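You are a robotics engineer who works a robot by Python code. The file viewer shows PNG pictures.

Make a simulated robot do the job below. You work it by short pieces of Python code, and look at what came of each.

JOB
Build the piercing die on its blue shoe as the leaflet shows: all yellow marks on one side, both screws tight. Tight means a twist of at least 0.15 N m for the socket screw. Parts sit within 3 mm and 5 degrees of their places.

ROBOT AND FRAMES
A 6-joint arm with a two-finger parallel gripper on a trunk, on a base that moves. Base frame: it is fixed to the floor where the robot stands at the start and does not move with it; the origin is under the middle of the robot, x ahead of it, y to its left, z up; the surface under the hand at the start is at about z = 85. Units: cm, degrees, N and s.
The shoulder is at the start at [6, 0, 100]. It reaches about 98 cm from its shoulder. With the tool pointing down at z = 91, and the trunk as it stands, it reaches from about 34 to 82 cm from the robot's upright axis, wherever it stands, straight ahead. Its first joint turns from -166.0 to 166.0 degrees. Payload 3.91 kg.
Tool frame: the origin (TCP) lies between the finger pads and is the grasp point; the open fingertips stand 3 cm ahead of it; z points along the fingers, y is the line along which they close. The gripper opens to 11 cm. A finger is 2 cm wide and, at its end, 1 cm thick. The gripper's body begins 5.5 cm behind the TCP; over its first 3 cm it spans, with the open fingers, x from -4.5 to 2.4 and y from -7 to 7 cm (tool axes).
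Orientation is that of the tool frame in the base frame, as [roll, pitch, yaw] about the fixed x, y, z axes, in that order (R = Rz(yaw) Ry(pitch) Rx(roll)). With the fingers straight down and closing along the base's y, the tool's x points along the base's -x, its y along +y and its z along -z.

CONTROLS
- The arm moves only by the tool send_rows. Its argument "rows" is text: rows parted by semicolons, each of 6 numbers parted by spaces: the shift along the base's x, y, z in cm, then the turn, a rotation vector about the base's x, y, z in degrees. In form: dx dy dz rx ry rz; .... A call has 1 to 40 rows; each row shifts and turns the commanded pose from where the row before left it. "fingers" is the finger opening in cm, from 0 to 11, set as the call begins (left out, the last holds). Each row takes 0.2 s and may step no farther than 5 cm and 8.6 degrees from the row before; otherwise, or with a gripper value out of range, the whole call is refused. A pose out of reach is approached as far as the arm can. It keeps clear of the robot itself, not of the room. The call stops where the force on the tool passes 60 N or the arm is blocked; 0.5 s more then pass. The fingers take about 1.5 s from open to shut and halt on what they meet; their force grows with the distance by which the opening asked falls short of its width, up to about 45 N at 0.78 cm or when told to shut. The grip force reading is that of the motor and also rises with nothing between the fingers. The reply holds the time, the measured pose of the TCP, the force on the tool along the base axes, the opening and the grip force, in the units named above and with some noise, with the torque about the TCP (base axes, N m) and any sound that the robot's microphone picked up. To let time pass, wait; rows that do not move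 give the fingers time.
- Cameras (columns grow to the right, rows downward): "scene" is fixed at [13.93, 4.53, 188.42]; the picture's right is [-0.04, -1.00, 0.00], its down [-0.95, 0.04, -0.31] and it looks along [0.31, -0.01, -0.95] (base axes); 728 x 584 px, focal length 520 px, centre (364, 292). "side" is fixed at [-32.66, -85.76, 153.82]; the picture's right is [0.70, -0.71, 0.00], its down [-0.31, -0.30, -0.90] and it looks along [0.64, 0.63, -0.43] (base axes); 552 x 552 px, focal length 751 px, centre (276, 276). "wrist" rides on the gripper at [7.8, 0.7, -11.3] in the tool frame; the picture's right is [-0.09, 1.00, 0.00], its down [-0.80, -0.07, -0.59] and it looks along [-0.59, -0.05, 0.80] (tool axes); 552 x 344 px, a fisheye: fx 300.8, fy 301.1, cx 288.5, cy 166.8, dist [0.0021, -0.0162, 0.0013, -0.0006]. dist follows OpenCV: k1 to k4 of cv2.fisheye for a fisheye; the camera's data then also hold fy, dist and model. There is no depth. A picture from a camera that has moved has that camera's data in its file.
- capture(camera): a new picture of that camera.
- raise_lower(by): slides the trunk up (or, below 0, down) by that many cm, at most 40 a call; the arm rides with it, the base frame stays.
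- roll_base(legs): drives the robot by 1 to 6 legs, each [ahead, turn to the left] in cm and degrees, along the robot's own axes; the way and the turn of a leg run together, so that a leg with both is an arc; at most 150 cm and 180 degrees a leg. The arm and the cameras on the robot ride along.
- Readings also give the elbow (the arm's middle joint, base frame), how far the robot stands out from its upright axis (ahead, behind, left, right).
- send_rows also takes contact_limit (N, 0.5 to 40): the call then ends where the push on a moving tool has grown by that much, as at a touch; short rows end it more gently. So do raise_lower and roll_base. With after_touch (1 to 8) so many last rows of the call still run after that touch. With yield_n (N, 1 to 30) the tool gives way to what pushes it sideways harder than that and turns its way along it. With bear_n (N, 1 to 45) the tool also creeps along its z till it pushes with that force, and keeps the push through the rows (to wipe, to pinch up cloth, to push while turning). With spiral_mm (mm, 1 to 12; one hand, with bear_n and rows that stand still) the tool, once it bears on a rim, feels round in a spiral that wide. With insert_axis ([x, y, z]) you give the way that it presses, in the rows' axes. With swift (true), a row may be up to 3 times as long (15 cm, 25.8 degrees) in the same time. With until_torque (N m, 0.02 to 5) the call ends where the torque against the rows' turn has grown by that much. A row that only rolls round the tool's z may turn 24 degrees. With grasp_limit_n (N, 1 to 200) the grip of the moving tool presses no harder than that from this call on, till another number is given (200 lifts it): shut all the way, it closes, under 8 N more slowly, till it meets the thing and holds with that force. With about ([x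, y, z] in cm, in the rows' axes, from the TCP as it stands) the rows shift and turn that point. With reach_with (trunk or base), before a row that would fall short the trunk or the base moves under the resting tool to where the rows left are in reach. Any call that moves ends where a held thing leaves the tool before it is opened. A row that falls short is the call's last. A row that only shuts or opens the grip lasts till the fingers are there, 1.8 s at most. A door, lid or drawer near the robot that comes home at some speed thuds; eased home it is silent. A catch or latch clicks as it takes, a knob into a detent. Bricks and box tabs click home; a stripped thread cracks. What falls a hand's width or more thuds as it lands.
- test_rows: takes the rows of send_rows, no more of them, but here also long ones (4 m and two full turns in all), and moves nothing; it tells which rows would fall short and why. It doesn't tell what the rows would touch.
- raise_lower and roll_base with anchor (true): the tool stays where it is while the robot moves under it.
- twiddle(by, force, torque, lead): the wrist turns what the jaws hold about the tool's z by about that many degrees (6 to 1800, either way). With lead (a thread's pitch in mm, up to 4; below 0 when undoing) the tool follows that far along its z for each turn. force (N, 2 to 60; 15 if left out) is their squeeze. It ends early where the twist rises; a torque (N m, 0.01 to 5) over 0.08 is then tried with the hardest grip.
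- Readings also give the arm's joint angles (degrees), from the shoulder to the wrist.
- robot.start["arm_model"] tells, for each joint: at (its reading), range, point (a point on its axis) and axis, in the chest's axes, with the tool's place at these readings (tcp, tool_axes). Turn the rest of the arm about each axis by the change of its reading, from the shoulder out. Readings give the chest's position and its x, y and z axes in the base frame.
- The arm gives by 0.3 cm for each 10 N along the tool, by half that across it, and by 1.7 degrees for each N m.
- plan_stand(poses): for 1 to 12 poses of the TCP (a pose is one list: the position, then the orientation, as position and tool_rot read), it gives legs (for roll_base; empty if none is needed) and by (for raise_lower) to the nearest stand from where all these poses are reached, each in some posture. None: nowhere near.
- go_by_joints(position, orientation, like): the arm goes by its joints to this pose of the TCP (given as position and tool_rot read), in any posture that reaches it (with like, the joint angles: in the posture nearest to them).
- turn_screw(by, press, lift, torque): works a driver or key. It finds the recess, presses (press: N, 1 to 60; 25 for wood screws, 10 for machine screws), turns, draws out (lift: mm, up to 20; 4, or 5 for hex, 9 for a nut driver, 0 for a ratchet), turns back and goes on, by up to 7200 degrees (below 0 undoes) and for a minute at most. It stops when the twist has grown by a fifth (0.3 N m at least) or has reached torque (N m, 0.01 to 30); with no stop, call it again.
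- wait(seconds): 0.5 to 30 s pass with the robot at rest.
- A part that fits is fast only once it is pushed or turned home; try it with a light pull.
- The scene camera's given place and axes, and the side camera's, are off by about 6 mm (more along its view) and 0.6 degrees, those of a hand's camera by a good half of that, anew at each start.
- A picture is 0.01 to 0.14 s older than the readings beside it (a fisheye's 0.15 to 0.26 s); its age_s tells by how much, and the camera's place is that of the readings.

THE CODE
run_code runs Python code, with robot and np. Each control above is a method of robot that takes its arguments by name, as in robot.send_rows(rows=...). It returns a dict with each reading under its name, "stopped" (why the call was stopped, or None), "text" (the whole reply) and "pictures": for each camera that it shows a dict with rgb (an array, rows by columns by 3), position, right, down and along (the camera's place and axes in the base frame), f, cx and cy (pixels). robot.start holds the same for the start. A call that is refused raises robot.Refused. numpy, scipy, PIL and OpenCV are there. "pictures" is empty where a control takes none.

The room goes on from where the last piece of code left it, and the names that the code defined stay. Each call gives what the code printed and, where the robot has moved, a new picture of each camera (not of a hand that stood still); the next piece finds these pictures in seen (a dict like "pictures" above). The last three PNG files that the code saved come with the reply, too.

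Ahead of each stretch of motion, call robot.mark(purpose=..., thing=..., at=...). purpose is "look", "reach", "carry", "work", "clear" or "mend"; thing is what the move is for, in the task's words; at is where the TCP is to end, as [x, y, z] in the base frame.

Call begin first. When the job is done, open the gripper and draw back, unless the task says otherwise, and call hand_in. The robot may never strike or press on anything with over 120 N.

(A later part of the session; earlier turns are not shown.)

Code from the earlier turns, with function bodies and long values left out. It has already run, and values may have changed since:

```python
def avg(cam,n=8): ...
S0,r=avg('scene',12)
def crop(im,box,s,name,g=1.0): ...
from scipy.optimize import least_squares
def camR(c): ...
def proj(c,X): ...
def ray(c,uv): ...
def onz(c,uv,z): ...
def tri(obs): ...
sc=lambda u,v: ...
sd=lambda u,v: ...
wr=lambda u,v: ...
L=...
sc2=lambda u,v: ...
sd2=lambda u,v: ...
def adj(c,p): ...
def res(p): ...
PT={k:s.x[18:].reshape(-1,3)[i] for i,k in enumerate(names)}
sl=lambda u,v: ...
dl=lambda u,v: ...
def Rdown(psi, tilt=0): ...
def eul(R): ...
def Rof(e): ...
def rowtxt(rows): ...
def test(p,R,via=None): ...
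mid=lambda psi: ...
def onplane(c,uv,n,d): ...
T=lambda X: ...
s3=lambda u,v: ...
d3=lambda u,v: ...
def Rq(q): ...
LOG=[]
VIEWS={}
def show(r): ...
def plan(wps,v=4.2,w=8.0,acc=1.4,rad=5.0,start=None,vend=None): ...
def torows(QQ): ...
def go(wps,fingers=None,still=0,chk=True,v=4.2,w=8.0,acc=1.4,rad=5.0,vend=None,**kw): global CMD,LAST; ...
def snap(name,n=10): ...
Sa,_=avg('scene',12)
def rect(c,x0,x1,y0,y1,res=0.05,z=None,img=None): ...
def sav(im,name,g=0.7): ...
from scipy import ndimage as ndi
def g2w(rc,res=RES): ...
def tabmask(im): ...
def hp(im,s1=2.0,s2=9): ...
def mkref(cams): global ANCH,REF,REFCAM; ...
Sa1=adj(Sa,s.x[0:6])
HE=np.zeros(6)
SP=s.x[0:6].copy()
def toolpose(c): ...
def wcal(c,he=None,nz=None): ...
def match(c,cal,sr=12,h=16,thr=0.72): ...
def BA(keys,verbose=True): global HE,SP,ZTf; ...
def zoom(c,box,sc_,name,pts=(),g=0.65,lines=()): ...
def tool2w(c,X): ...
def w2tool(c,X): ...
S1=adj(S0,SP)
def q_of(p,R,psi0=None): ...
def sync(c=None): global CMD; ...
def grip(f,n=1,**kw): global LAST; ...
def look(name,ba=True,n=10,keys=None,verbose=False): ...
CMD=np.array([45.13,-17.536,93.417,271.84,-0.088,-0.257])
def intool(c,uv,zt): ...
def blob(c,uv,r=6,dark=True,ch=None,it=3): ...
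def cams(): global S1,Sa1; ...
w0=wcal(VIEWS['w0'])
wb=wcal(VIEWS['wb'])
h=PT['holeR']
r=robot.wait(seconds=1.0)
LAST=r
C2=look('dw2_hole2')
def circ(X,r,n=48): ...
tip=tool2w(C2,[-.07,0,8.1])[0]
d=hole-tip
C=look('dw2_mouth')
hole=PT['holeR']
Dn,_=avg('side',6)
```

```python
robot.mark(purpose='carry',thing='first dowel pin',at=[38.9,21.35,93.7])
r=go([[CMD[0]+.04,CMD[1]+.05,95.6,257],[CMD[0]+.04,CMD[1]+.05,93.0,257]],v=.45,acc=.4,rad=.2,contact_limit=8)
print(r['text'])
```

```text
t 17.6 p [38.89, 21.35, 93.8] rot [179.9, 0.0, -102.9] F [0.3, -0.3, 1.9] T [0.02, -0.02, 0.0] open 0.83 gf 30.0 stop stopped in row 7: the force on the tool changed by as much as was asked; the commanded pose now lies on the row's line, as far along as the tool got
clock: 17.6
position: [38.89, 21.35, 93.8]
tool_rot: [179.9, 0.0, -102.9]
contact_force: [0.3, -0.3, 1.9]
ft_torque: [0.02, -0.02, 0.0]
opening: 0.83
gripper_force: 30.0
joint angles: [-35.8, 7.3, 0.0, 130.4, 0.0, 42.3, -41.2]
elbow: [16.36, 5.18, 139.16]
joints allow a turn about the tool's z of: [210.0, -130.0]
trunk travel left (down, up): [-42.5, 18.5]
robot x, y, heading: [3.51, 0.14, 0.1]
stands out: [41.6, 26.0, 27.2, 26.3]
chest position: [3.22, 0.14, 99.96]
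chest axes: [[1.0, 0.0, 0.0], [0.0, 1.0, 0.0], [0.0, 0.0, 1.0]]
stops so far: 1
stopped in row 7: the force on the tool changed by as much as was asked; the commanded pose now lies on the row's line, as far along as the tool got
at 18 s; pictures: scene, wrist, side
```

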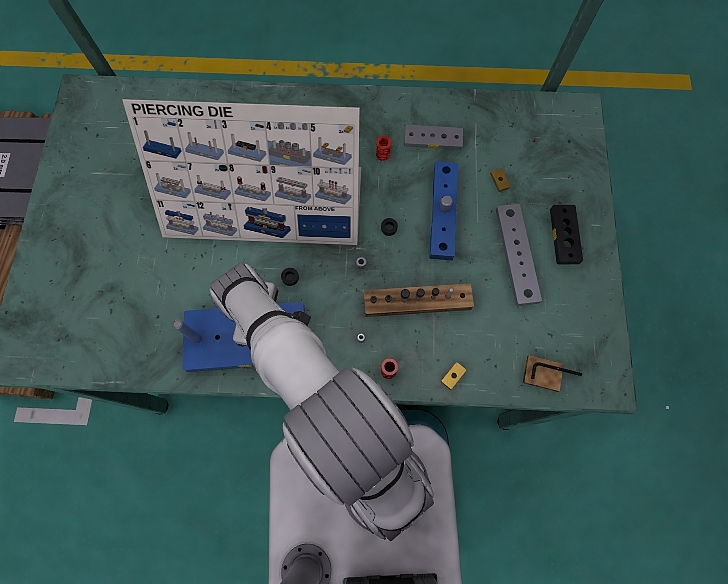

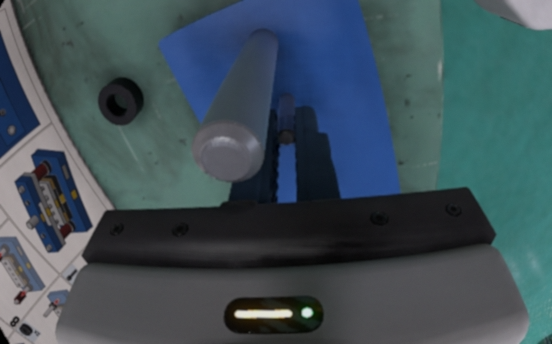

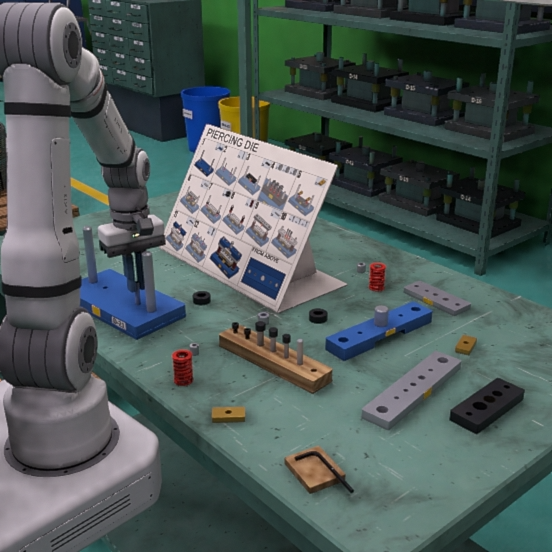

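```python
CMD[2]=93.8
C=look('dw2_in')
def go(wps,fingers=None,still=0,pre=0,chk=True,v=4.2,w=8.0,acc=1.4,rad=5.0,vend=None,**kw):
    global CMD,LAST
    QQ=plan(wps,v,w,acc,rad,vend=vend); rows=[np.zeros(6)]*pre+torows(QQ)+[np.zeros(6)]*still
    assert len(rows)<=40,len(rows)
    if chk:
        t=robot.test_rows(rows=rowtxt(rows))['text']
        if 'every row is in reach' not in t: raise Exception(t)
    if fingers is not None: kw['fingers']=fingers
    r=robot.send_rows(rows=rowtxt(rows),**kw); LAST=r; CMD=QQ[-1].copy()
    if r['stopped']:
        i=np.argmin(np.linalg.norm(np.array([np.interp(np.linspace(0,len(QQ)-1,2000),np.arange(len(QQ)),QQ[:,k]) for k in range(3)]).T-r['position'],axis=1))
        CMD=np.array([np.interp(i/1999*(len(QQ)-1),np.arange(len(QQ)),QQ[:,k]) for k in range(6)])
    LOG.append((CMD.copy(),{k:v for k,v in r.items() if k!='pictures'})); show(r)
    ex=[l for l in r['text'].split('\n') if any(w_ in l for w_ in('sound','heard','click','thud','felt','went'))]
    if ex: print(ex)
    return r
def up(z,dx=0,dy=0): q=CMD.copy(); q[2]=z; q[0]+=dx; q[1]+=dy; return q
robot.mark(purpose='clear',thing='first dowel pin',at=[38.9,21.35,104])
grip(2.6)
robot.mark(purpose='reach',thing='second dowel pin',at=[45.09,-14.64,93.4])
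go([up(107),[45.09,-12,106,100],[45.09,-14.64,97.5,92]],rad=[3.5,5],vend=.6,still=1)
C=look('dw1_pre',verbose=True); zoom(C,(230,40,340,170),8,'a.png',[proj(C,[45.09,-14.64,91.68])[0]],g=0.6)
```

```text
scene [ 0.304 -0.934  0.194  0.082 -0.024 -0.012] zt 84.84314759470931 +- 0.19586279892064268 
HE [-0.062  0.042 -0.042  0.    -0.047 -0.03 ] +- [0.058 0.057 0.192 0.046 0.06  0.077]
dw2_in n 8 nz [ 0.011 -0.083 -0.022 -0.04  -0.015 -0.006] pose [ 38.876  21.376  93.776 257.155   0.022   0.058] cmd [ 38.822  21.398  93.8   257.      0.      0.   ]
t 18.1 p [38.89, 21.35, 93.77] rot [179.9, 0.0, -102.9] F [0.5, 0.1, -0.4] T [-0.02, 0.03, -0.04] open 2.54 gf 0.0 stop None
t 24.2 p [45.03, -14.56, 97.74] rot [179.9, -0.3, 92.1] F [1.3, -0.6, -0.2] T [-0.04, -0.02, -0.02] open 2.54 gf 0.0 stop None
w0 47 med 0.21 [ 0.003  0.055 -0.06   0.061 -0.017 -0.026]
wb 49 med 0.20 [-0.035  0.013 -0.049  0.064  0.019 -0.089]
dw2_pre 28 med 0.25 [ 0.     0.002  0.004 -0.003  0.043 -0.029]
dw2_grip 19 med 0.23 [ 0.018  0.005 -0.044  0.006  0.018  0.065]
dw2_hole 12 med 0.39 [-0.052  0.01   0.102  0.02  -0.007  0.026]
dw2_hole2 11 med 0.28 [-0.02   0.013 -0.002  0.012 -0.002  0.03 ]
dw2_mouth 10 med 0.33 [ 0.085  0.056  0.107  0.025 -0.053 -0.026]
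dw2_in 8 med 0.21 [ 0.013 -0.099 -0.01  -0.042 -0.015 -0.017]
dw1_pre 15 med 0.44 [-0.016 -0.046 -0.046  0.033  0.119  0.069]
scene [ 0.322 -0.783  0.099  0.041 -0.05  -0.025] zt 84.89762583529044 +- 0.19459240519947343 
HE [-0.166  0.049 -0.055  0.049  0.008 -0.022] +- [0.037 0.034 0.192 0.041 0.055 0.064]
dw1_pre n 15 nz [-0.016 -0.046 -0.046  0.033  0.119  0.069] pose [ 45.131 -14.578  97.649  92.29   -0.281  -0.068] cmd [ 45.09 -14.64  97.5   92.     0.     0.  ]
at 24 s; pictures: scene, wrist, side, a.png
```

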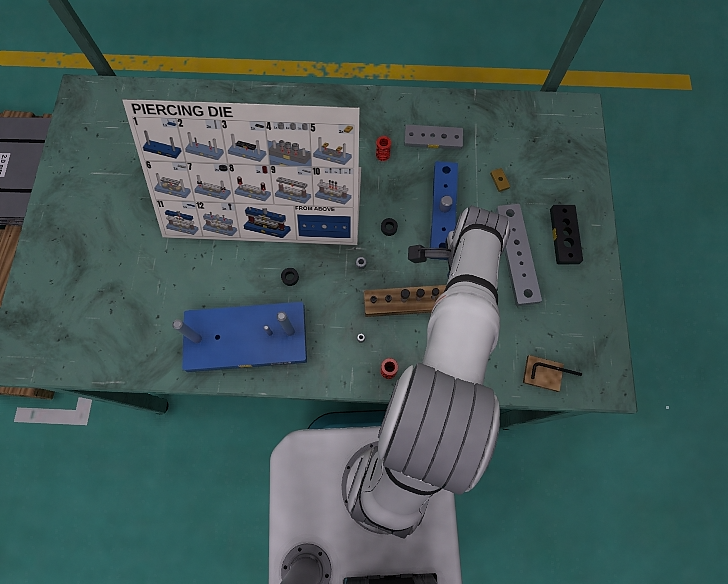

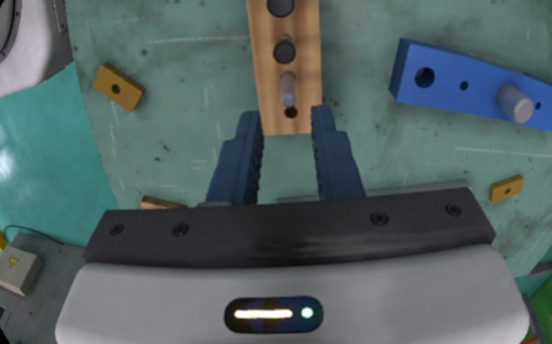

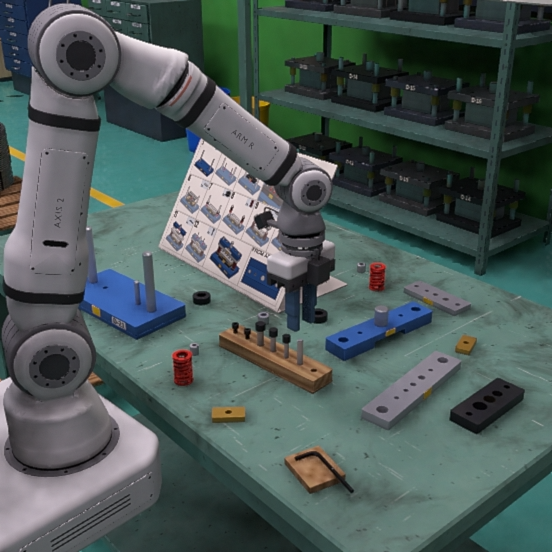

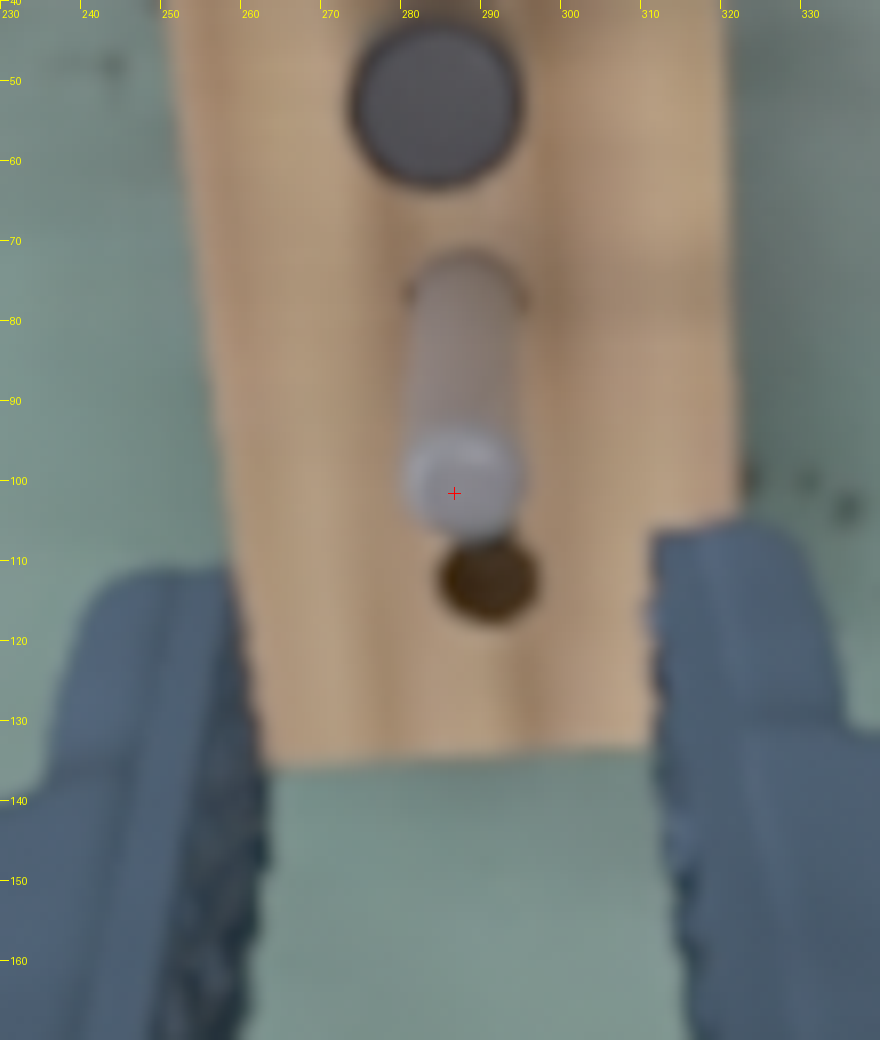

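```python
X=onz(C,(288.1,101.2),91.7)[0]; print(X)
robot.mark(purpose='reach',thing='second dowel pin',at=[X[0],X[1],93.4])
go([[X[0],X[1],93.35,92]],acc=1.0,vend=.6)
grip(0,grasp_limit_n=30)
C=look('dw1_grip',ba=False); zoom(C,(255,80,320,160),10,'b.png',g=0.55)
cams(); w0=wcal(VIEWS['w0']); wb=wcal(VIEWS['wb'])
for nm,su,u0 in [('holeR',(165+947/9,290+388/9),(241.5,81.2)),('holeL',(165+472/9,290+425/9),(310.5,72.5))]:
    a=blob(Sa1,su,4,ch=2); b=blob(w0,u0,5,ch=2); X,e=tri([(Sa1,a),(w0,b)]); cc=blob(wb,proj(wb,X)[0],5,ch=2); X,e=tri([(Sa1,a),(w0,b),(wb,cc)]); PT[nm]=X; print(nm,X,e)
h=PT['holeL']
robot.mark(purpose='carry',thing='second dowel pin',at=[h[0],h[1],93.8])
go([up(105),[h[0]+1,h[1]-8,112,80],[h[0],h[1],108,77],[h[0],h[1],96.7,77]],rad=[5,6,3],vend=0.4,still=1)
C=look('dw1_hole'); zoom(C,(265,65,310,150),14,'a.png',lines=[proj(C,circ(h,.5)),proj(C,tool2w(C,circ([0,0,1.85],.45))),proj(C,tool2w(C,circ([0,0,8.0],.45)))],g=0.6)
Dn,_=avg('side',6); zoom(Dn,(80,230,140,310),12,'c.png')
```

```text
[ 45.176 -14.602  91.7  ]
t 25.6 p [45.26, -14.57, 93.42] rot [180.0, -0.2, 92.1] F [-0.1, -0.3, -0.2] T [-0.01, 0.0, -0.02] open 2.54 gf 0.0 stop None
t 26.7 p [45.18, -14.61, 93.45] rot [180.0, -0.2, 92.1] F [-0.2, -0.1, 0.0] T [0.0, 0.02, 0.01] open 0.85 gf 31.8 stop None
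dw1_grip n 17 nz None pose [ 45.227 -14.519  93.55   92.233  -0.212  -0.073] cmd [ 45.176 -14.602  93.35   92.      0.      0.   ]
holeR [38.96  21.392 87.669] [[0.01, 0.02], [0.1, 0.07], [-0.08, -0.04]]
holeL [38.565 31.822 87.705] [[-0.01, -0.08], [0.04, 0.02], [-0.06, -0.12]]
t 31.6 p [38.64, 31.85, 96.77] rot [-180.0, 0.0, 77.1] F [0.3, 0.1, -0.8] T [-0.01, 0.03, -0.04] open 0.85 gf 32.0 stop None
scene [ 0.28  -0.646  0.149 -0.023 -0.044 -0.014] zt 84.88413527345142 +- 0.19373920191256558 
HE [-0.188  0.1   -0.047  0.056  0.045 -0.029] +- [0.029 0.027 0.192 0.037 0.051 0.056]
dw1_hole n 4 nz [ 0.066 -0.053  0.06  -0.028 -0.061 -0.025] pose [38.647 31.946 96.808 77.089  0.061  0.065] cmd [38.565 31.822 96.7   77.     0.     0.   ]
at 32 s; pictures: scene, wrist, side, b.png, a.png, c.png
```

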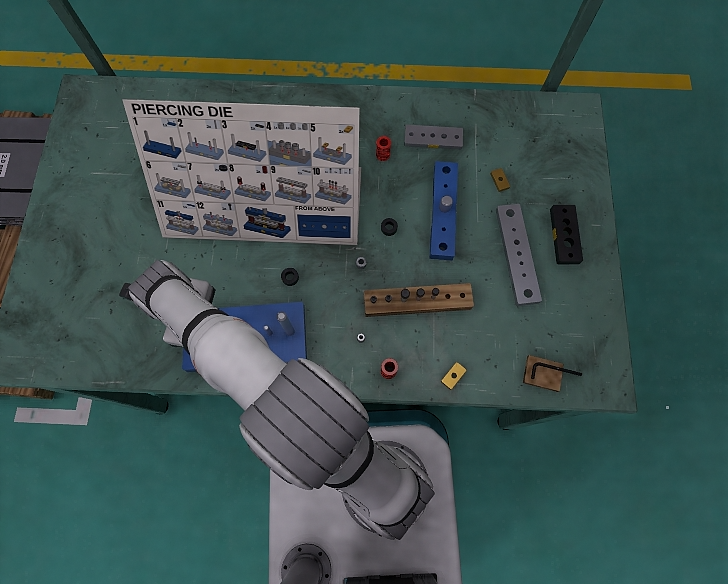

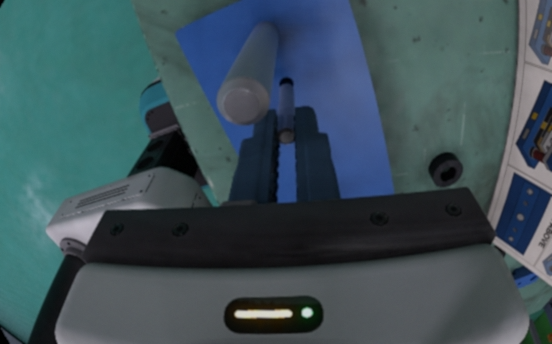

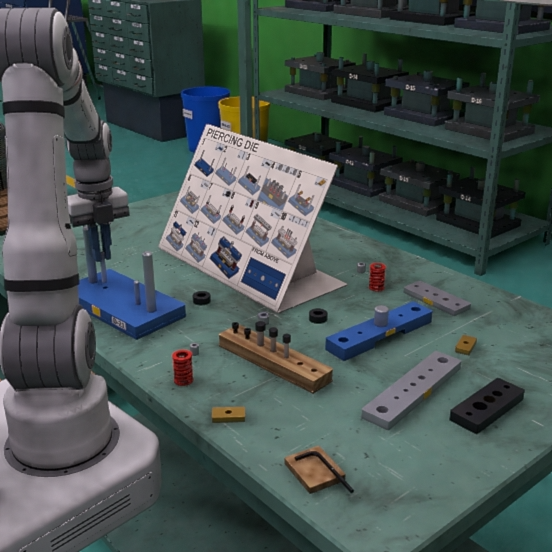

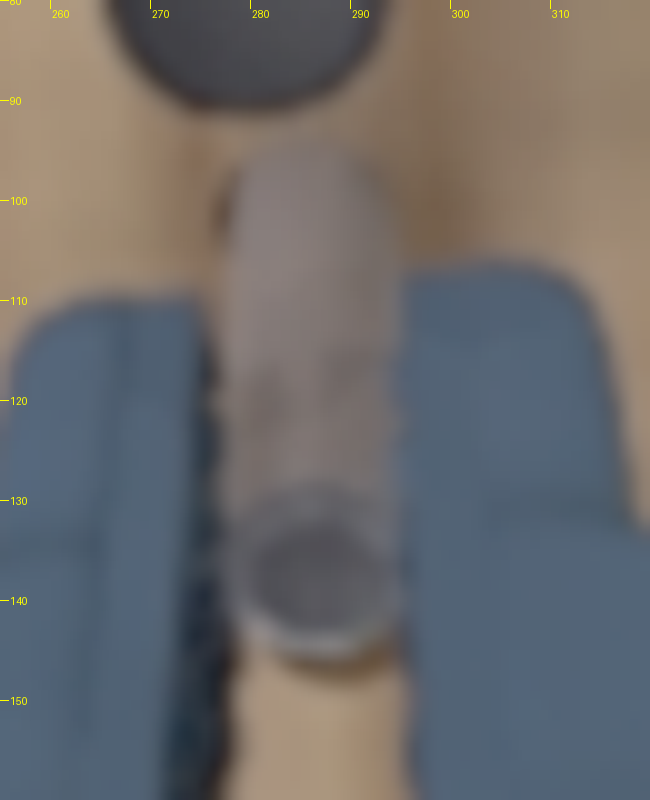

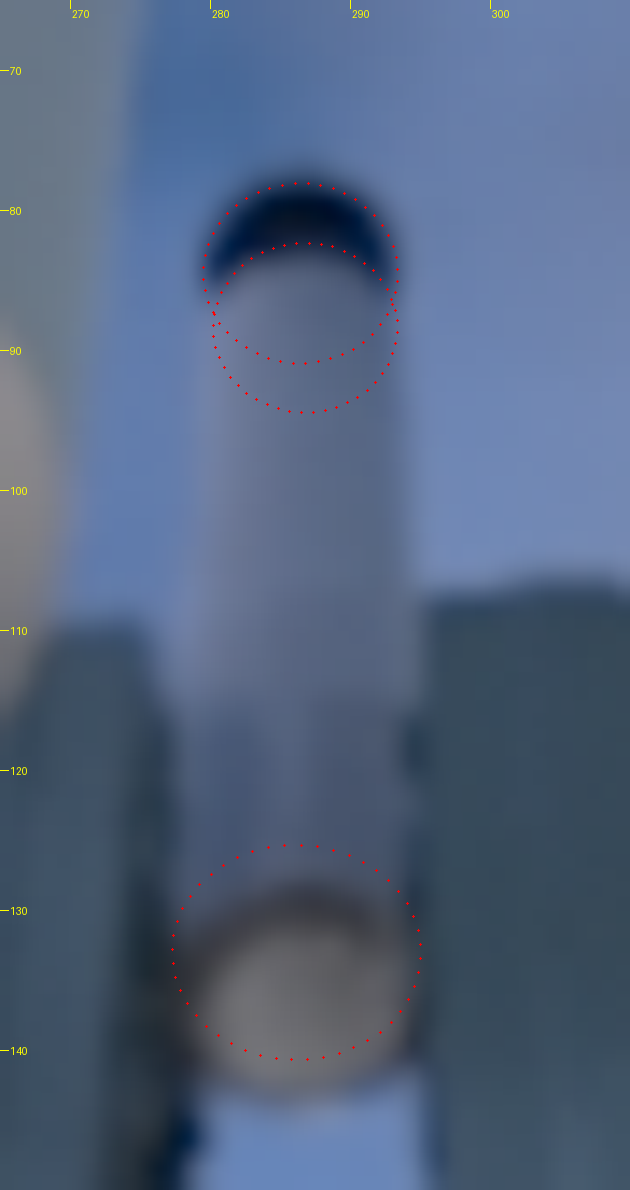

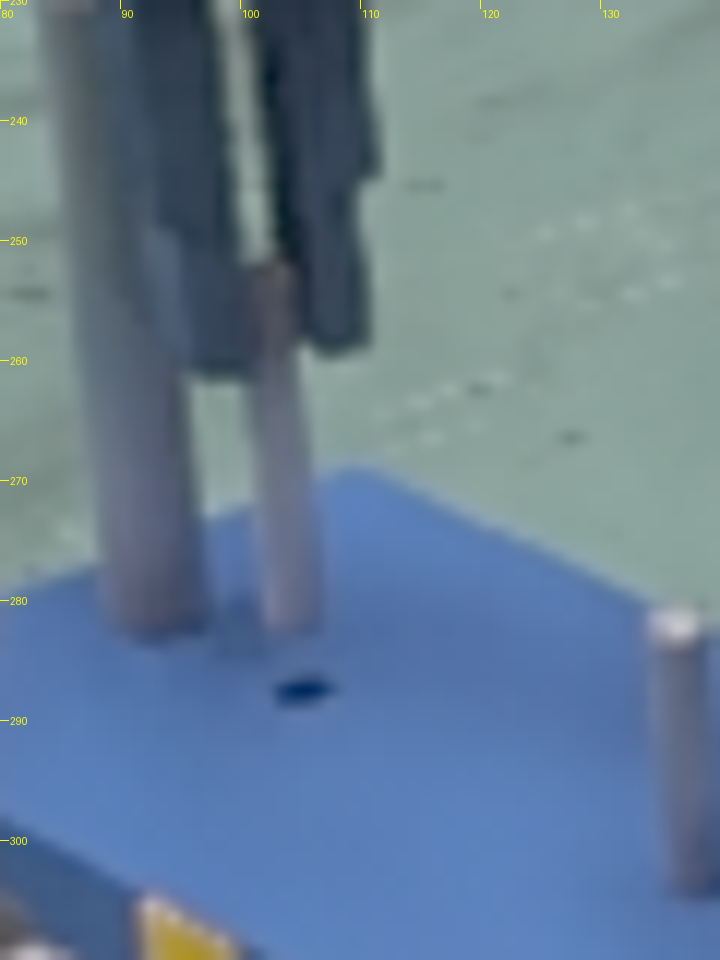

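```python
robot.mark(purpose='carry',thing='second dowel pin',at=[38.6,31.85,93.8])
r=go([[CMD[0]+.03,CMD[1]+.04,96.1,77],[CMD[0]+.03,CMD[1]+.04,93.2,77]],v=.45,acc=.4,rad=.2,contact_limit=8)
C=look('dw1_in',ba=False)
```

```text
t 33.9 p [38.65, 31.86, 94.02] rot [-179.6, 0.1, 77.0] F [-3.5, 0.1, 1.8] T [0.01, 0.19, -0.03] open 0.85 gf 31.9 stop stopped in row 9: the force on the tool changed by as much as was asked; the commanded pose now lies on the row's line, as far along as the tool got
dw1_in n 8 nz None pose [38.756 31.855 93.954 77.037  0.073  0.304] cmd [38.595 31.862 94.02  77.     0.     0.   ]
at 34 s; pictures: scene, wrist, side
```

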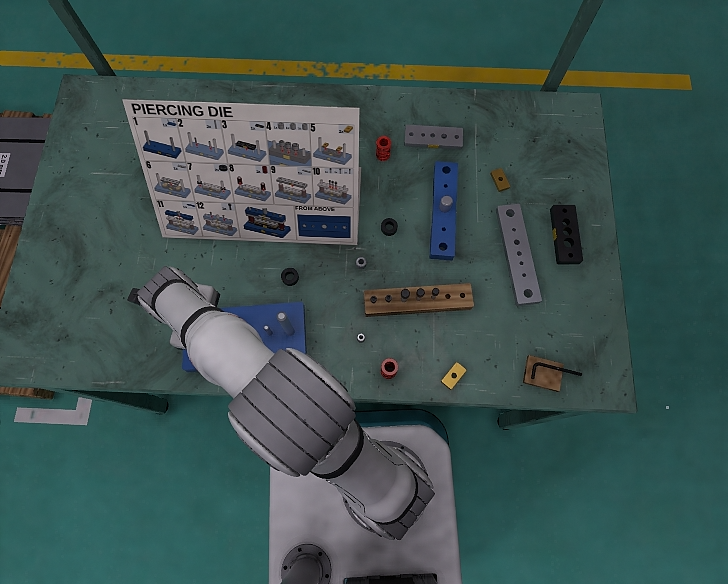

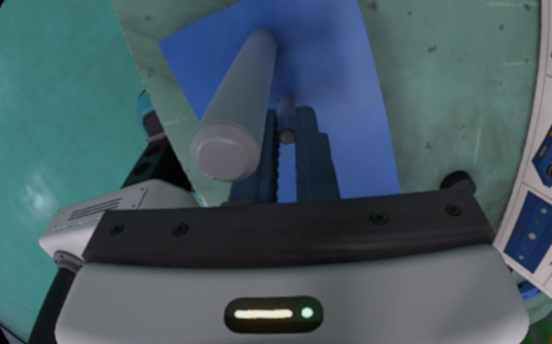

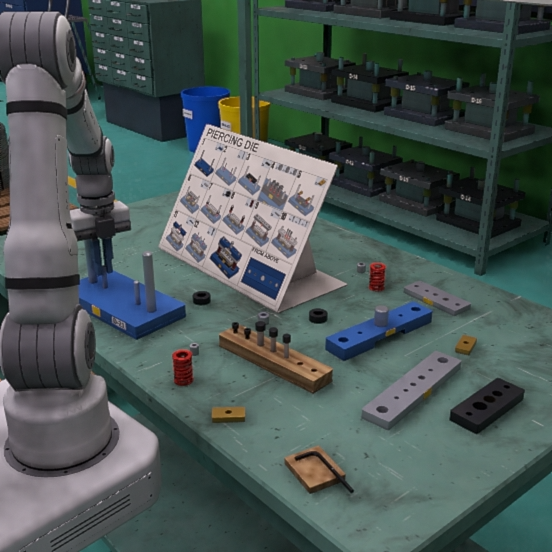

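```python
cams()
a=onz(S1,L['die_far'][0],86.68)[0]; b=onz(S1,L['die_near'][0],86.68)[0]; m=(a+b)/2; psi=np.degrees(np.arctan2(*(a-b)[1::-1])); print(a,b,m,psi,np.linalg.norm(a-b))
robot.mark(purpose='clear',thing='second dowel pin',at=[38.6,31.85,105])
grip(3.0)
robot.mark(purpose='reach',thing='black die block',at=[m[0],m[1],88.3])
go([up(108),[m[0]-2,m[1]+7,104,psi+6],[m[0],m[1],93.5,psi]],rad=[3.5,6],vend=.6,still=1,fingers=7.5)
C=look('die_pre'); zoom(C,(150,0,420,220),5,'a.png',[proj(C,a)[0],proj(C,b)[0]],g=0.5)
Dn,_=avg('side',6); zoom(Dn,(70,215,180,325),10,'b.png')
```

```text
[ 63.73  -41.756  86.68 ] [ 53.389 -41.4    86.68 ] [ 58.559 -41.578  86.68 ] -1.9713288025986047 10.346712350527177
t 34.7 p [38.8, 31.88, 94.02] rot [179.9, -0.1, 77.0] F [-0.7, 0.2, -0.5] T [-0.01, 0.03, -0.02] open 3.07 gf 0.1 stop None
t 40.6 p [58.64, -41.52, 93.47] rot [-179.7, 0.3, -1.9] F [0.1, 0.3, -0.1] T [-0.03, -0.01, -0.01] open 7.51 gf 0.0 stop None
scene [ 0.29  -0.696  0.087  0.008 -0.054 -0.051] zt 84.91067456894834 +- 0.19294868017402975 
HE [-0.177  0.087 -0.046  0.063  0.024  0.009] +- [0.027 0.026 0.192 0.036 0.049 0.046]
die_pre n 10 nz [ 0.027 -0.007  0.012  0.004 -0.012 -0.007] pose [ 58.7   -41.41   93.483  -1.809   0.114   0.314] cmd [ 58.559 -41.578  93.5    -1.971   0.      0.   ]
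at 41 s; pictures: scene, wrist, side, a.png, b.png
```

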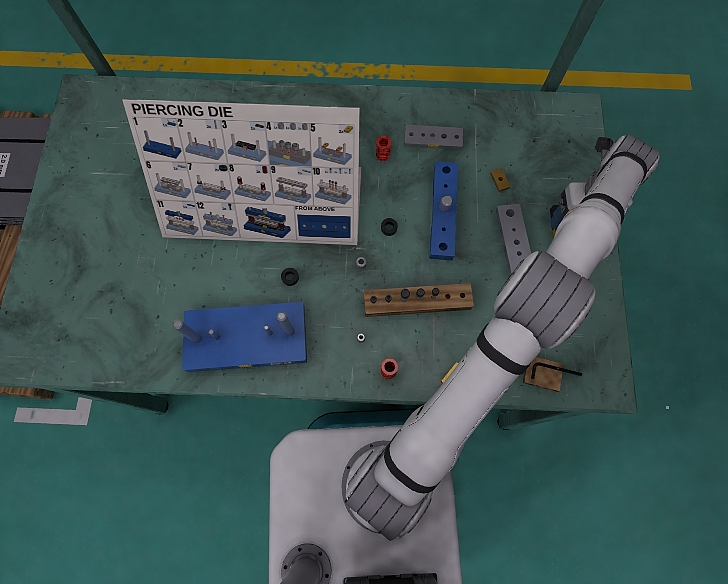

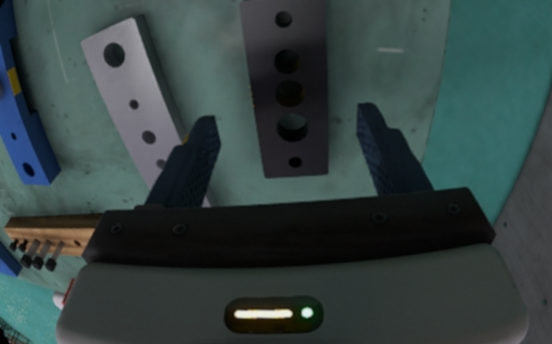

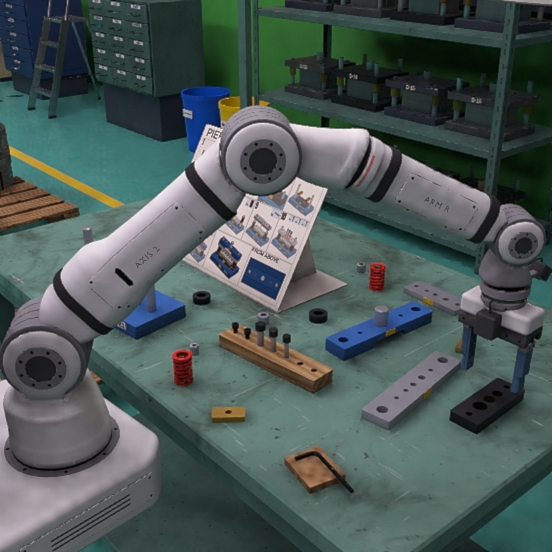

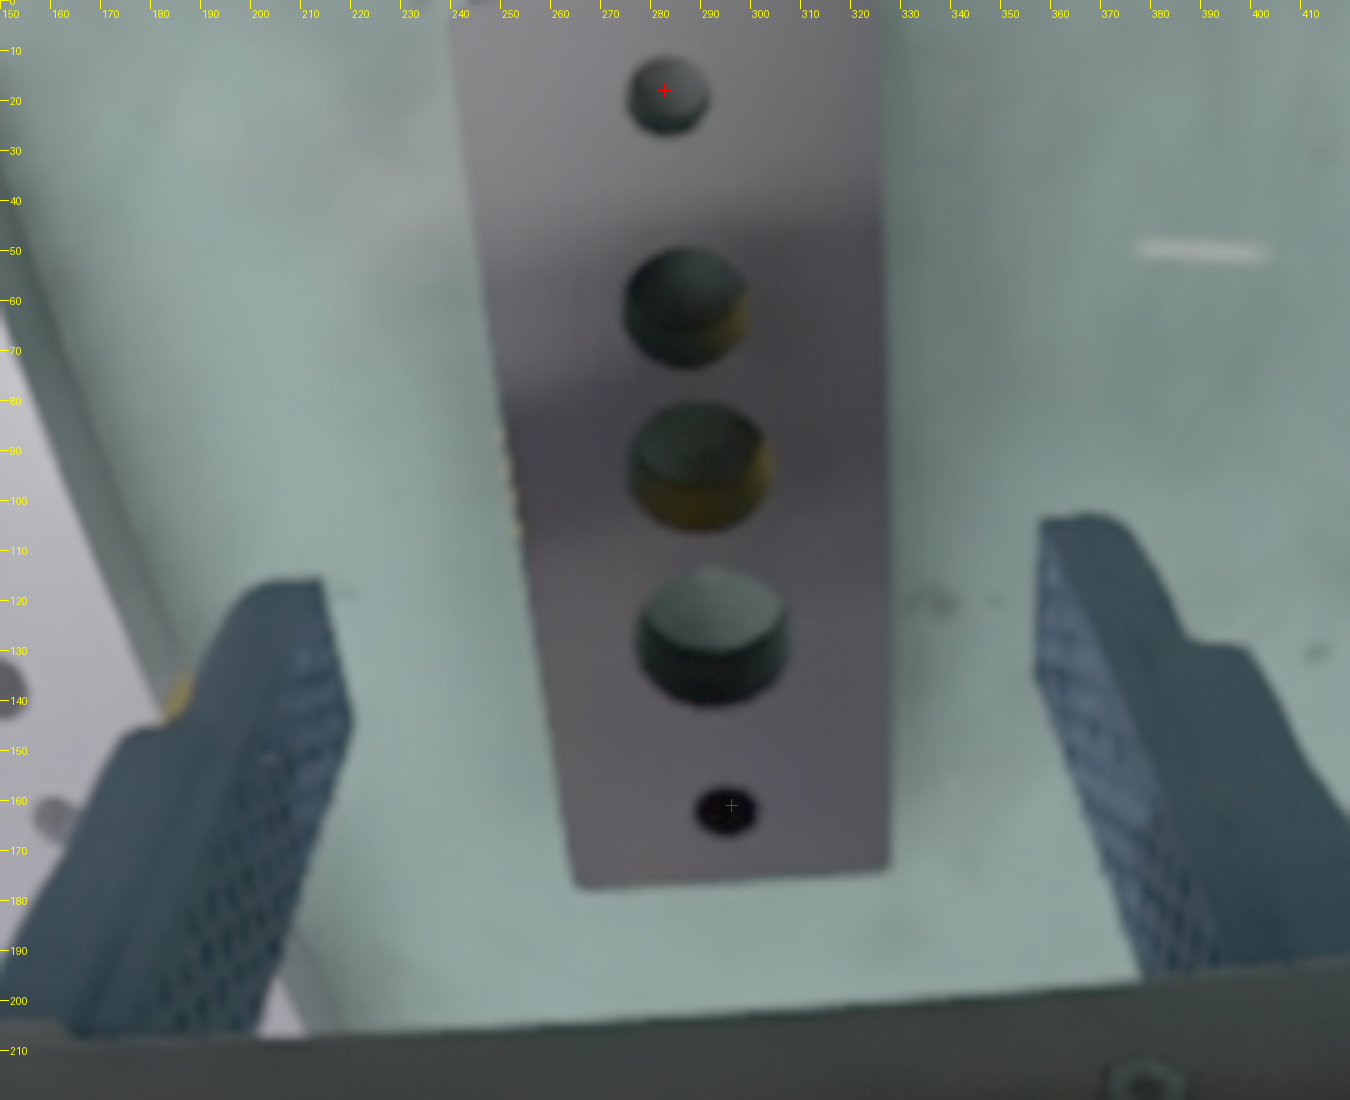

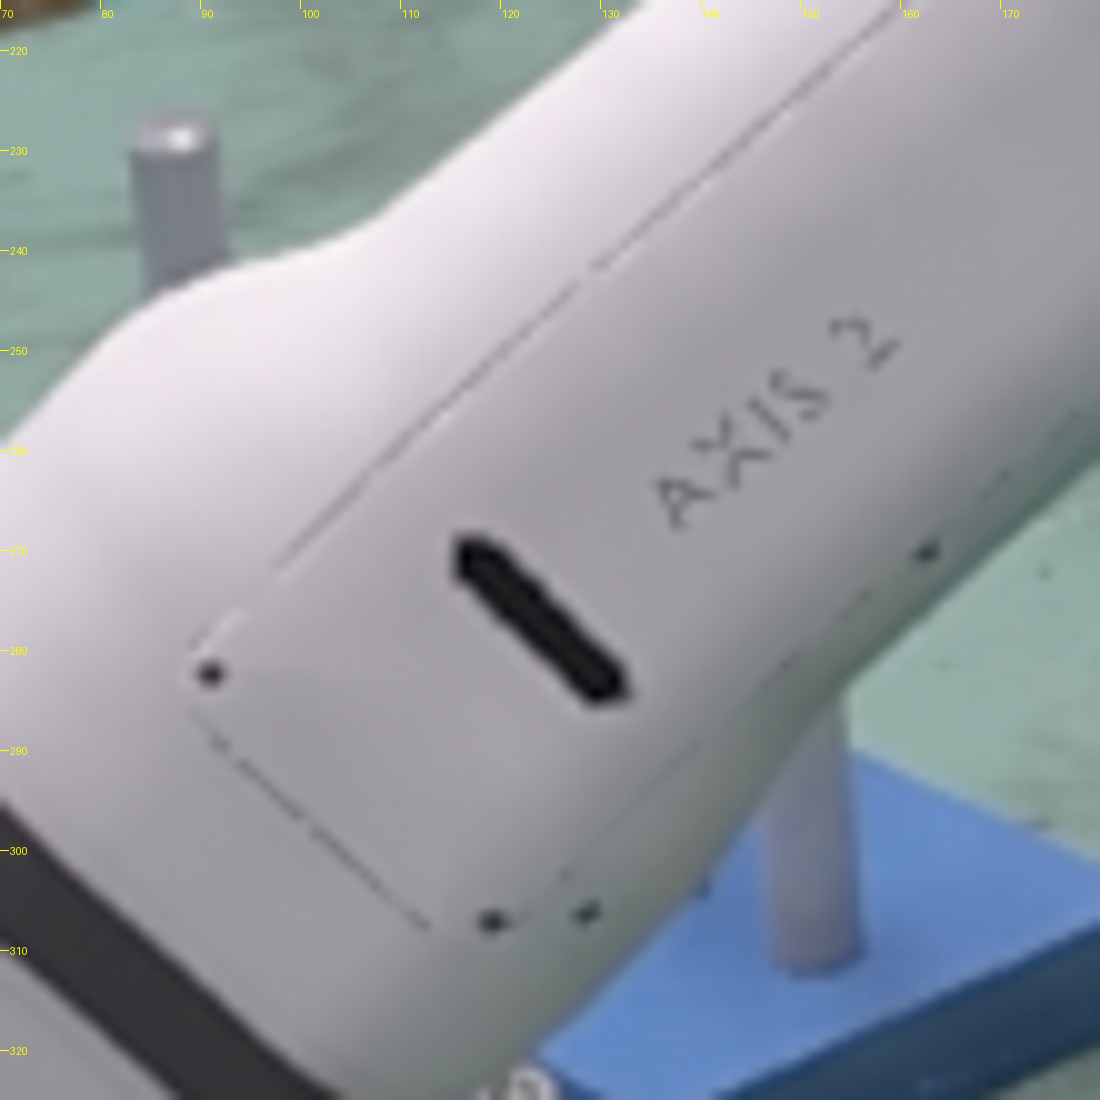

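```python
def samp(c,P,img=None):
    uv=proj(c,P.reshape(-1,3))-0.5; im=c['f32'] if img is None else img
    return np.stack([ndi.map_coordinates(im[...,k],[uv[:,1],uv[:,0]],order=3,mode='nearest',prefilter=False) for k in range(3)],-1).reshape(P.shape[:-1]+(3,))
def fitcirc(c,X,r,w=0.18,arc=None,fixr=False,ax=None,it=3,n=48,sign=0):
    X=np.array(X,float); e1,e2=(np.eye(3)[:2] if ax is None else ax)
    a=np.linspace(0,2*np.pi,n,endpoint=False) if arc is None else np.radians(np.linspace(arc[0],arc[1],n))
    U=np.cos(a)[:,None]*e1+np.sin(a)[:,None]*e2
    for k in range(it):
        t=np.linspace(-w,w,41); Pp=X+U[:,None,:]*(r+t)[None,:,None]; I=samp(c,Pp); dI=np.gradient(I,axis=1)
        g=np.linalg.norm(dI,axis=2) if sign==0 else np.clip(sign*dI.mean(2),1e-6,None)
        g=ndi.gaussian_filter1d(g,1.5,axis=1); j=g.argmax(1); ok=(j>1)&(j<39); gm=g.max(1)
        wt=np.clip(g-0.7*gm[:,None],0,None)*(abs(np.arange(41)[None]-j[:,None])<9); rr=r+(wt*t).sum(1)/wt.sum(1)
        E=np.c_[rr*np.cos(a),rr*np.sin(a)][ok]; ww=np.sqrt(np.clip(gm[ok]/np.median(gm),0,1))
        so=least_squares(lambda p:ww*(np.hypot(E[:,0]-p[0],E[:,1]-p[1])-(r if fixr else p[2]))/.02,[0,0,r],loss='cauchy')
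        X=X+so.x[0]*e1+so.x[1]*e2; r=r if fixr else so.x[2]; w=max(w*.75,.1)
    return X,r,np.median(abs(so.fun))*.02
for z in (86.68,):
    H=[fitcirc(C,onz(C,uv,z)[0],r) for uv,r in [((283.5,19),.5),((287,61.5),.8),((290,93.5),.9),((292.5,127.5),1.05),((295.3,162),.5)]]
    for h in H: print(h)
    Hc=np.array([h[0] for h in H]); m=(Hc[0]+Hc[4])/2; u=(Hc[0]-Hc[4]); print(np.linalg.norm(u)); u/=np.linalg.norm(u); psi=np.degrees(np.arctan2(u[1],u[0])); print(m,psi,(Hc-m)@u,(Hc-m)@np.cross([0,0,1],u))
print(onz(C,[(264.5,177.8),(328,174),(239,2),(326,2)],86.68))
print(tri([(S1,L['die_far'][0]),(C,proj(C,Hc[0])[0])]),tri([(S1,L['die_near'][0]),(C,proj(C,Hc[4])[0])]))
Sn,_=avg('scene',8); Sn1=adj(Sn,SP); zoom(Sn1,(165,295,315,375),9,'a.png',[proj(Sn1,np.r_[PT[k][:2],92.1])[0] for k in('holeR','holeL')])
```

```text
(array([ 63.647, -41.781,  86.68 ]), np.float64(0.502520920197914), np.float64(0.0037879181765969857))
(array([ 60.947, -41.664,  86.68 ]), np.float64(0.808173556008892), np.float64(0.004332114002379813))
(array([ 58.763, -41.562,  86.68 ]), np.float64(0.958216548992658), np.float64(0.005590791123704916))
(array([ 56.183, -41.454,  86.68 ]), np.float64(1.1051702047484573), np.float64(0.006396321851899052))
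(array([ 53.272, -41.318,  86.68 ]), np.float64(0.4807753416835106), np.float64(0.005214279060109454))
10.384829068752994
[ 58.459 -41.55   86.68 ] -2.5525872818383566 [ 5.192  2.49   0.304 -2.278 -5.192] [-0.    -0.003  0.001 -0.006 -0.   ]
[[ 52.092 -38.791  86.68 ]
 [ 51.889 -43.704  86.68 ]
 [ 65.109 -39.35   86.68 ]
 [ 64.464 -44.359  86.68 ]]
(array([ 63.678, -41.756,  86.744]), [[0.15, 0.08], [-0.52, -0.29]]) (array([ 53.348, -41.336,  86.796]), [[-0.06, -0.01], [0.15, 0.06]])
at 41 s; pictures: a.png
```

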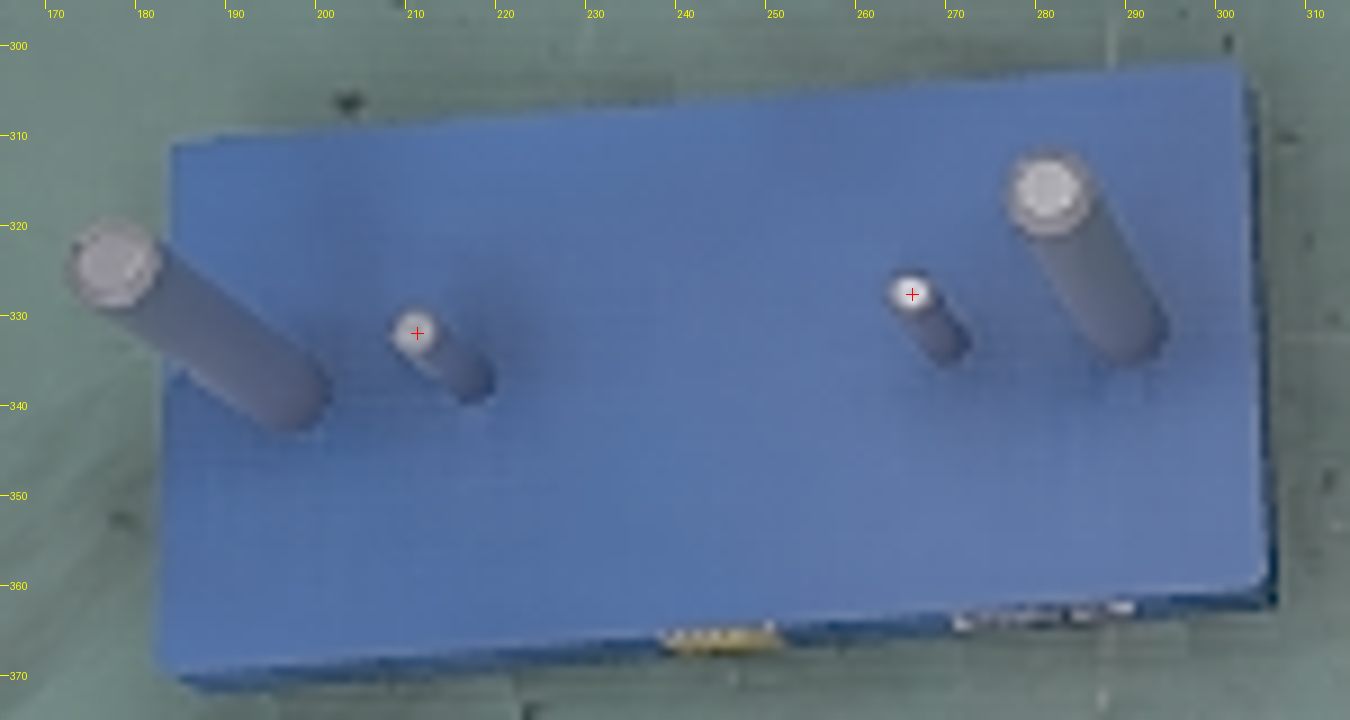

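```python
TTC=np.array([7.835,0.7,-11.33]); HE[0]-=.035
robot.mark(purpose='reach',thing='black die block',at=[58.48,-41.55,88.35])
go([[58.47,-41.57,88.35,-2.55]],acc=1.0,vend=.5,fingers=6.6)
grip(0,grasp_limit_n=200)
C=look('die_grip')
def holes_tool(c,xs,rs,zt,y0=0,arcs=None):
    out=[]
    for i,(x,r) in enumerate(zip(xs,rs)):
        X,rr,e=fitcirc(c,tool2w(c,[x,y0,zt])[0],r,w=.22,ax=c['tR'].T[:2],arc=None if arcs is None else arcs[i]); t=w2tool(c,X)[0]; out.append(t); print('hole',x,t,round(rr,3),round(e,4))
    return np.array(out)
Ht=holes_tool(C,[5.2,2.5,.3,-2.28],[.5,.8,.95,1.1],C['tp'][2]-86.72)
zoom(C,(180,0,400,220),5,'a.png',proj(C,tool2w(C,Ht)),g=0.5)
```

```text
t 42.0 p [58.49, -41.67, 89.73] rot [178.3, -0.2, -2.5] F [-4.4, 0.9, 28.6] T [-0.99, 0.3, -0.09] open 6.62 gf 0.7 stop None
t 43.4 p [58.75, -41.66, 89.83] rot [179.4, -0.3, -2.6] F [-1.4, -1.7, 29.1] T [-0.06, 0.18, 0.05] open 0.0 gf 33.6 stop None
scene [ 0.298 -0.645  0.092 -0.016 -0.049 -0.062] zt 84.91682917504934 +- 0.19286965306149587 
HE [-0.179  0.088 -0.045  0.06   0.026  0.02 ] +- [0.027 0.026 0.192 0.036 0.048 0.042]
die_grip n 9 nz [ 0.013  0.01  -0.048 -0.02  -0.013 -0.019] pose [ 58.723 -41.598  89.684  -2.562  -0.383  -0.736] cmd [ 58.47 -41.57  88.35  -2.55   0.     0.  ]
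hole 5.2 [ 5.238 -0.079  2.964] 0.606 0.0375
hole 2.5 [ 2.624 -0.007  2.964] 0.862 0.0211
hole 0.3 [0.338 0.083 2.964] 0.989 0.0286
hole -2.28 [-2.27   0.089  2.964] 1.077 0.041
at 43 s; pictures: scene, wrist, side, a.png
```

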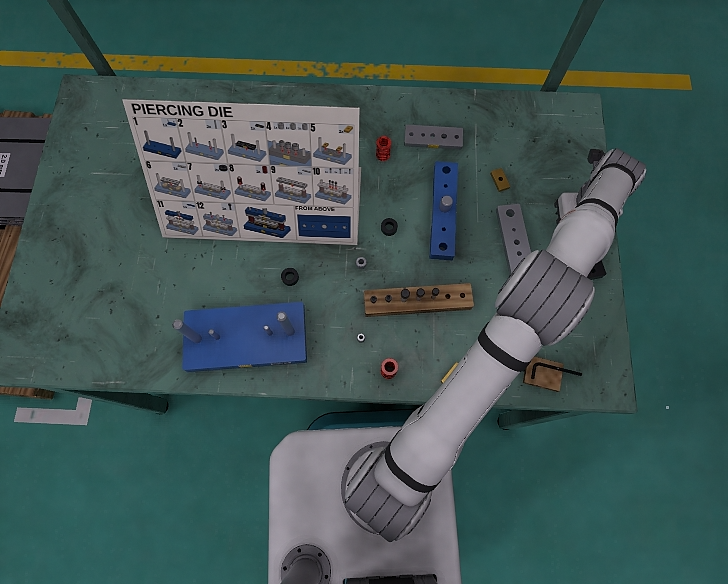

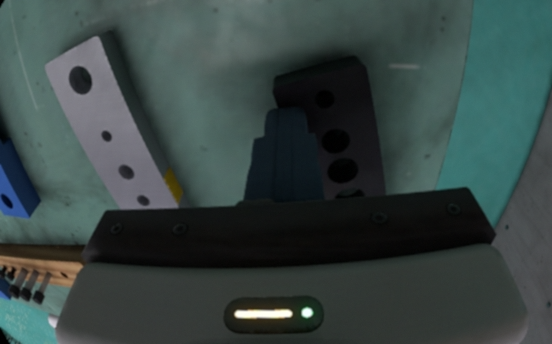

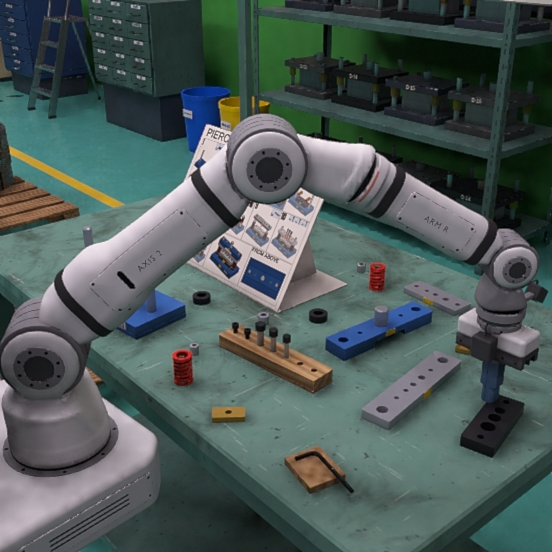

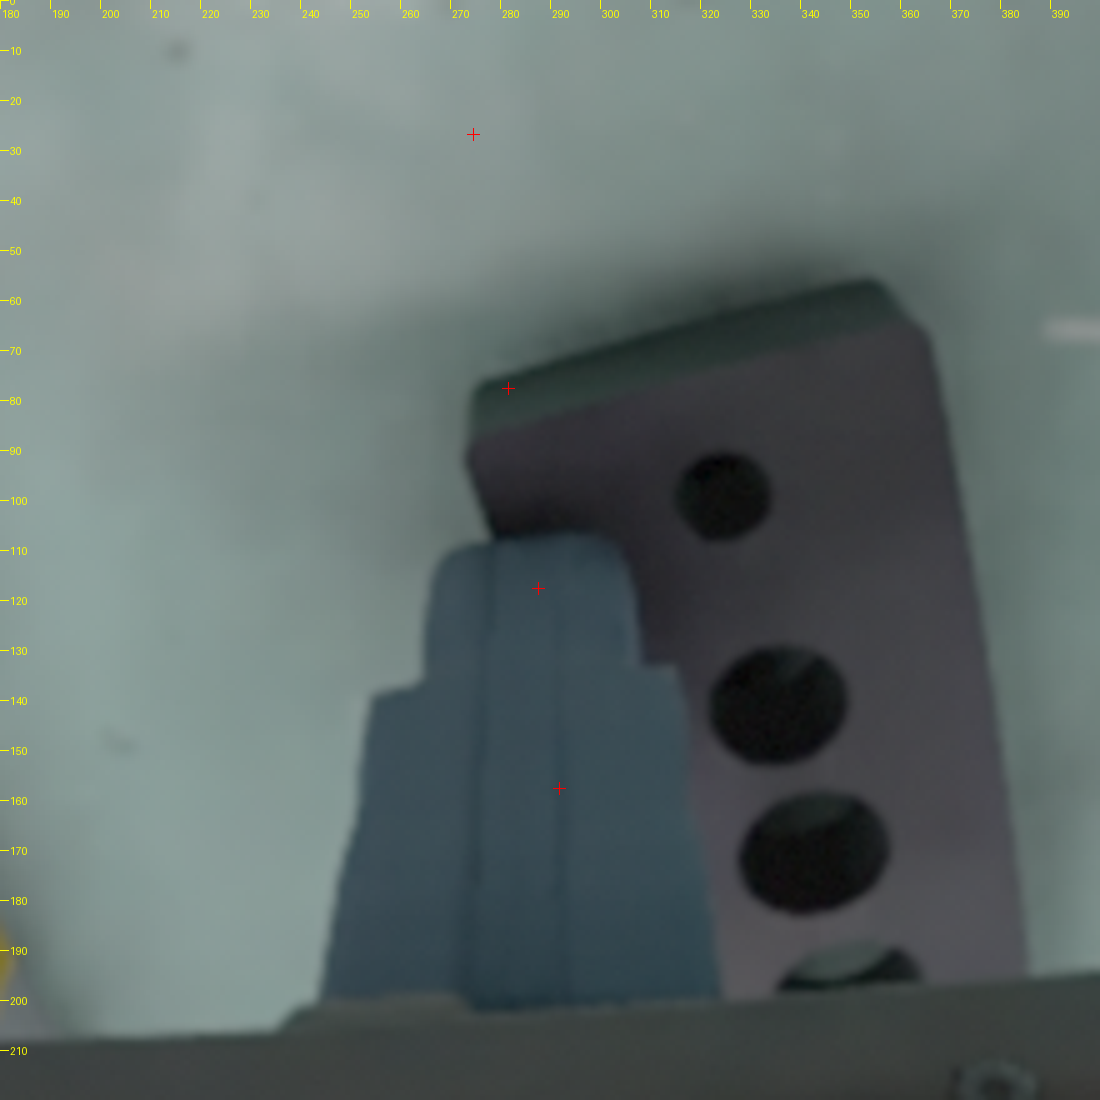

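```python
print(LOG[-1][1]['text'])
H=[fitcirc(C,onz(C,uv,86.7)[0],r) for uv,r in [((324.5,99),.5),((335.5,141),.8),((343,170.5),.95)]]
for h in H: print(h)
Hc=np.array([h[0] for h in H]); u=Hc[0]-Hc[2]; print(np.linalg.norm(u)); u/=np.linalg.norm(u); psi=np.degrees(np.arctan2(u[1],u[0])); m=Hc[0]-5.2*u; print(m,psi)
Dn,_=avg('side',4); zoom(Dn,(350,330,552,480),6,'a.png')
Sn,_=avg('scene',4); df=np.abs(Sn['f32']-Sa['f32']).mean(2); sav(np.repeat((df*5)[...,None],3,2),'b.png',1)
```

```text
clock: 42.0
position: [58.49, -41.67, 89.73]
tool_rot: [178.3, -0.2, -2.5]
contact_force: [-4.4, 0.9, 28.6]
ft_torque: [-0.99, 0.3, -0.09]
opening: 6.62
gripper_force: 0.7
joint angles: [39.8, 44.5, 0.0, 76.7, -1.5, 57.8, 143.5]
elbow: [32.82, -19.82, 126.18]
joints allow a turn about the tool's z of: [30.0, -310.0]
trunk travel left (down, up): [-42.5, 18.5]
robot x, y, heading: [3.51, 0.14, 0.1]
stands out: [65.5, 26.0, 26.3, 47.2]
chest position: [3.05, 0.07, 100.02]
chest axes: [[1.0, 0.0, 0.0021], [0.0, 1.0, -0.0014], [-0.0021, 0.0014, 1.0]]
stops so far: 1
(array([ 59.869, -43.79 ,  86.7  ]), np.float64(0.5150571501574146), np.float64(0.004459070495141382))
(array([ 57.223, -44.223,  86.7  ]), np.float64(0.8109399755624953), np.float64(0.004200717602709197))
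(array([ 55.06 , -44.568,  86.7  ]), np.float64(0.9495640155782029), np.float64(0.004290821846365298))
4.871513882015798
[ 54.735 -44.621  86.7  ] 9.188986370856707
at 43 s; pictures: a.png, b.png
```

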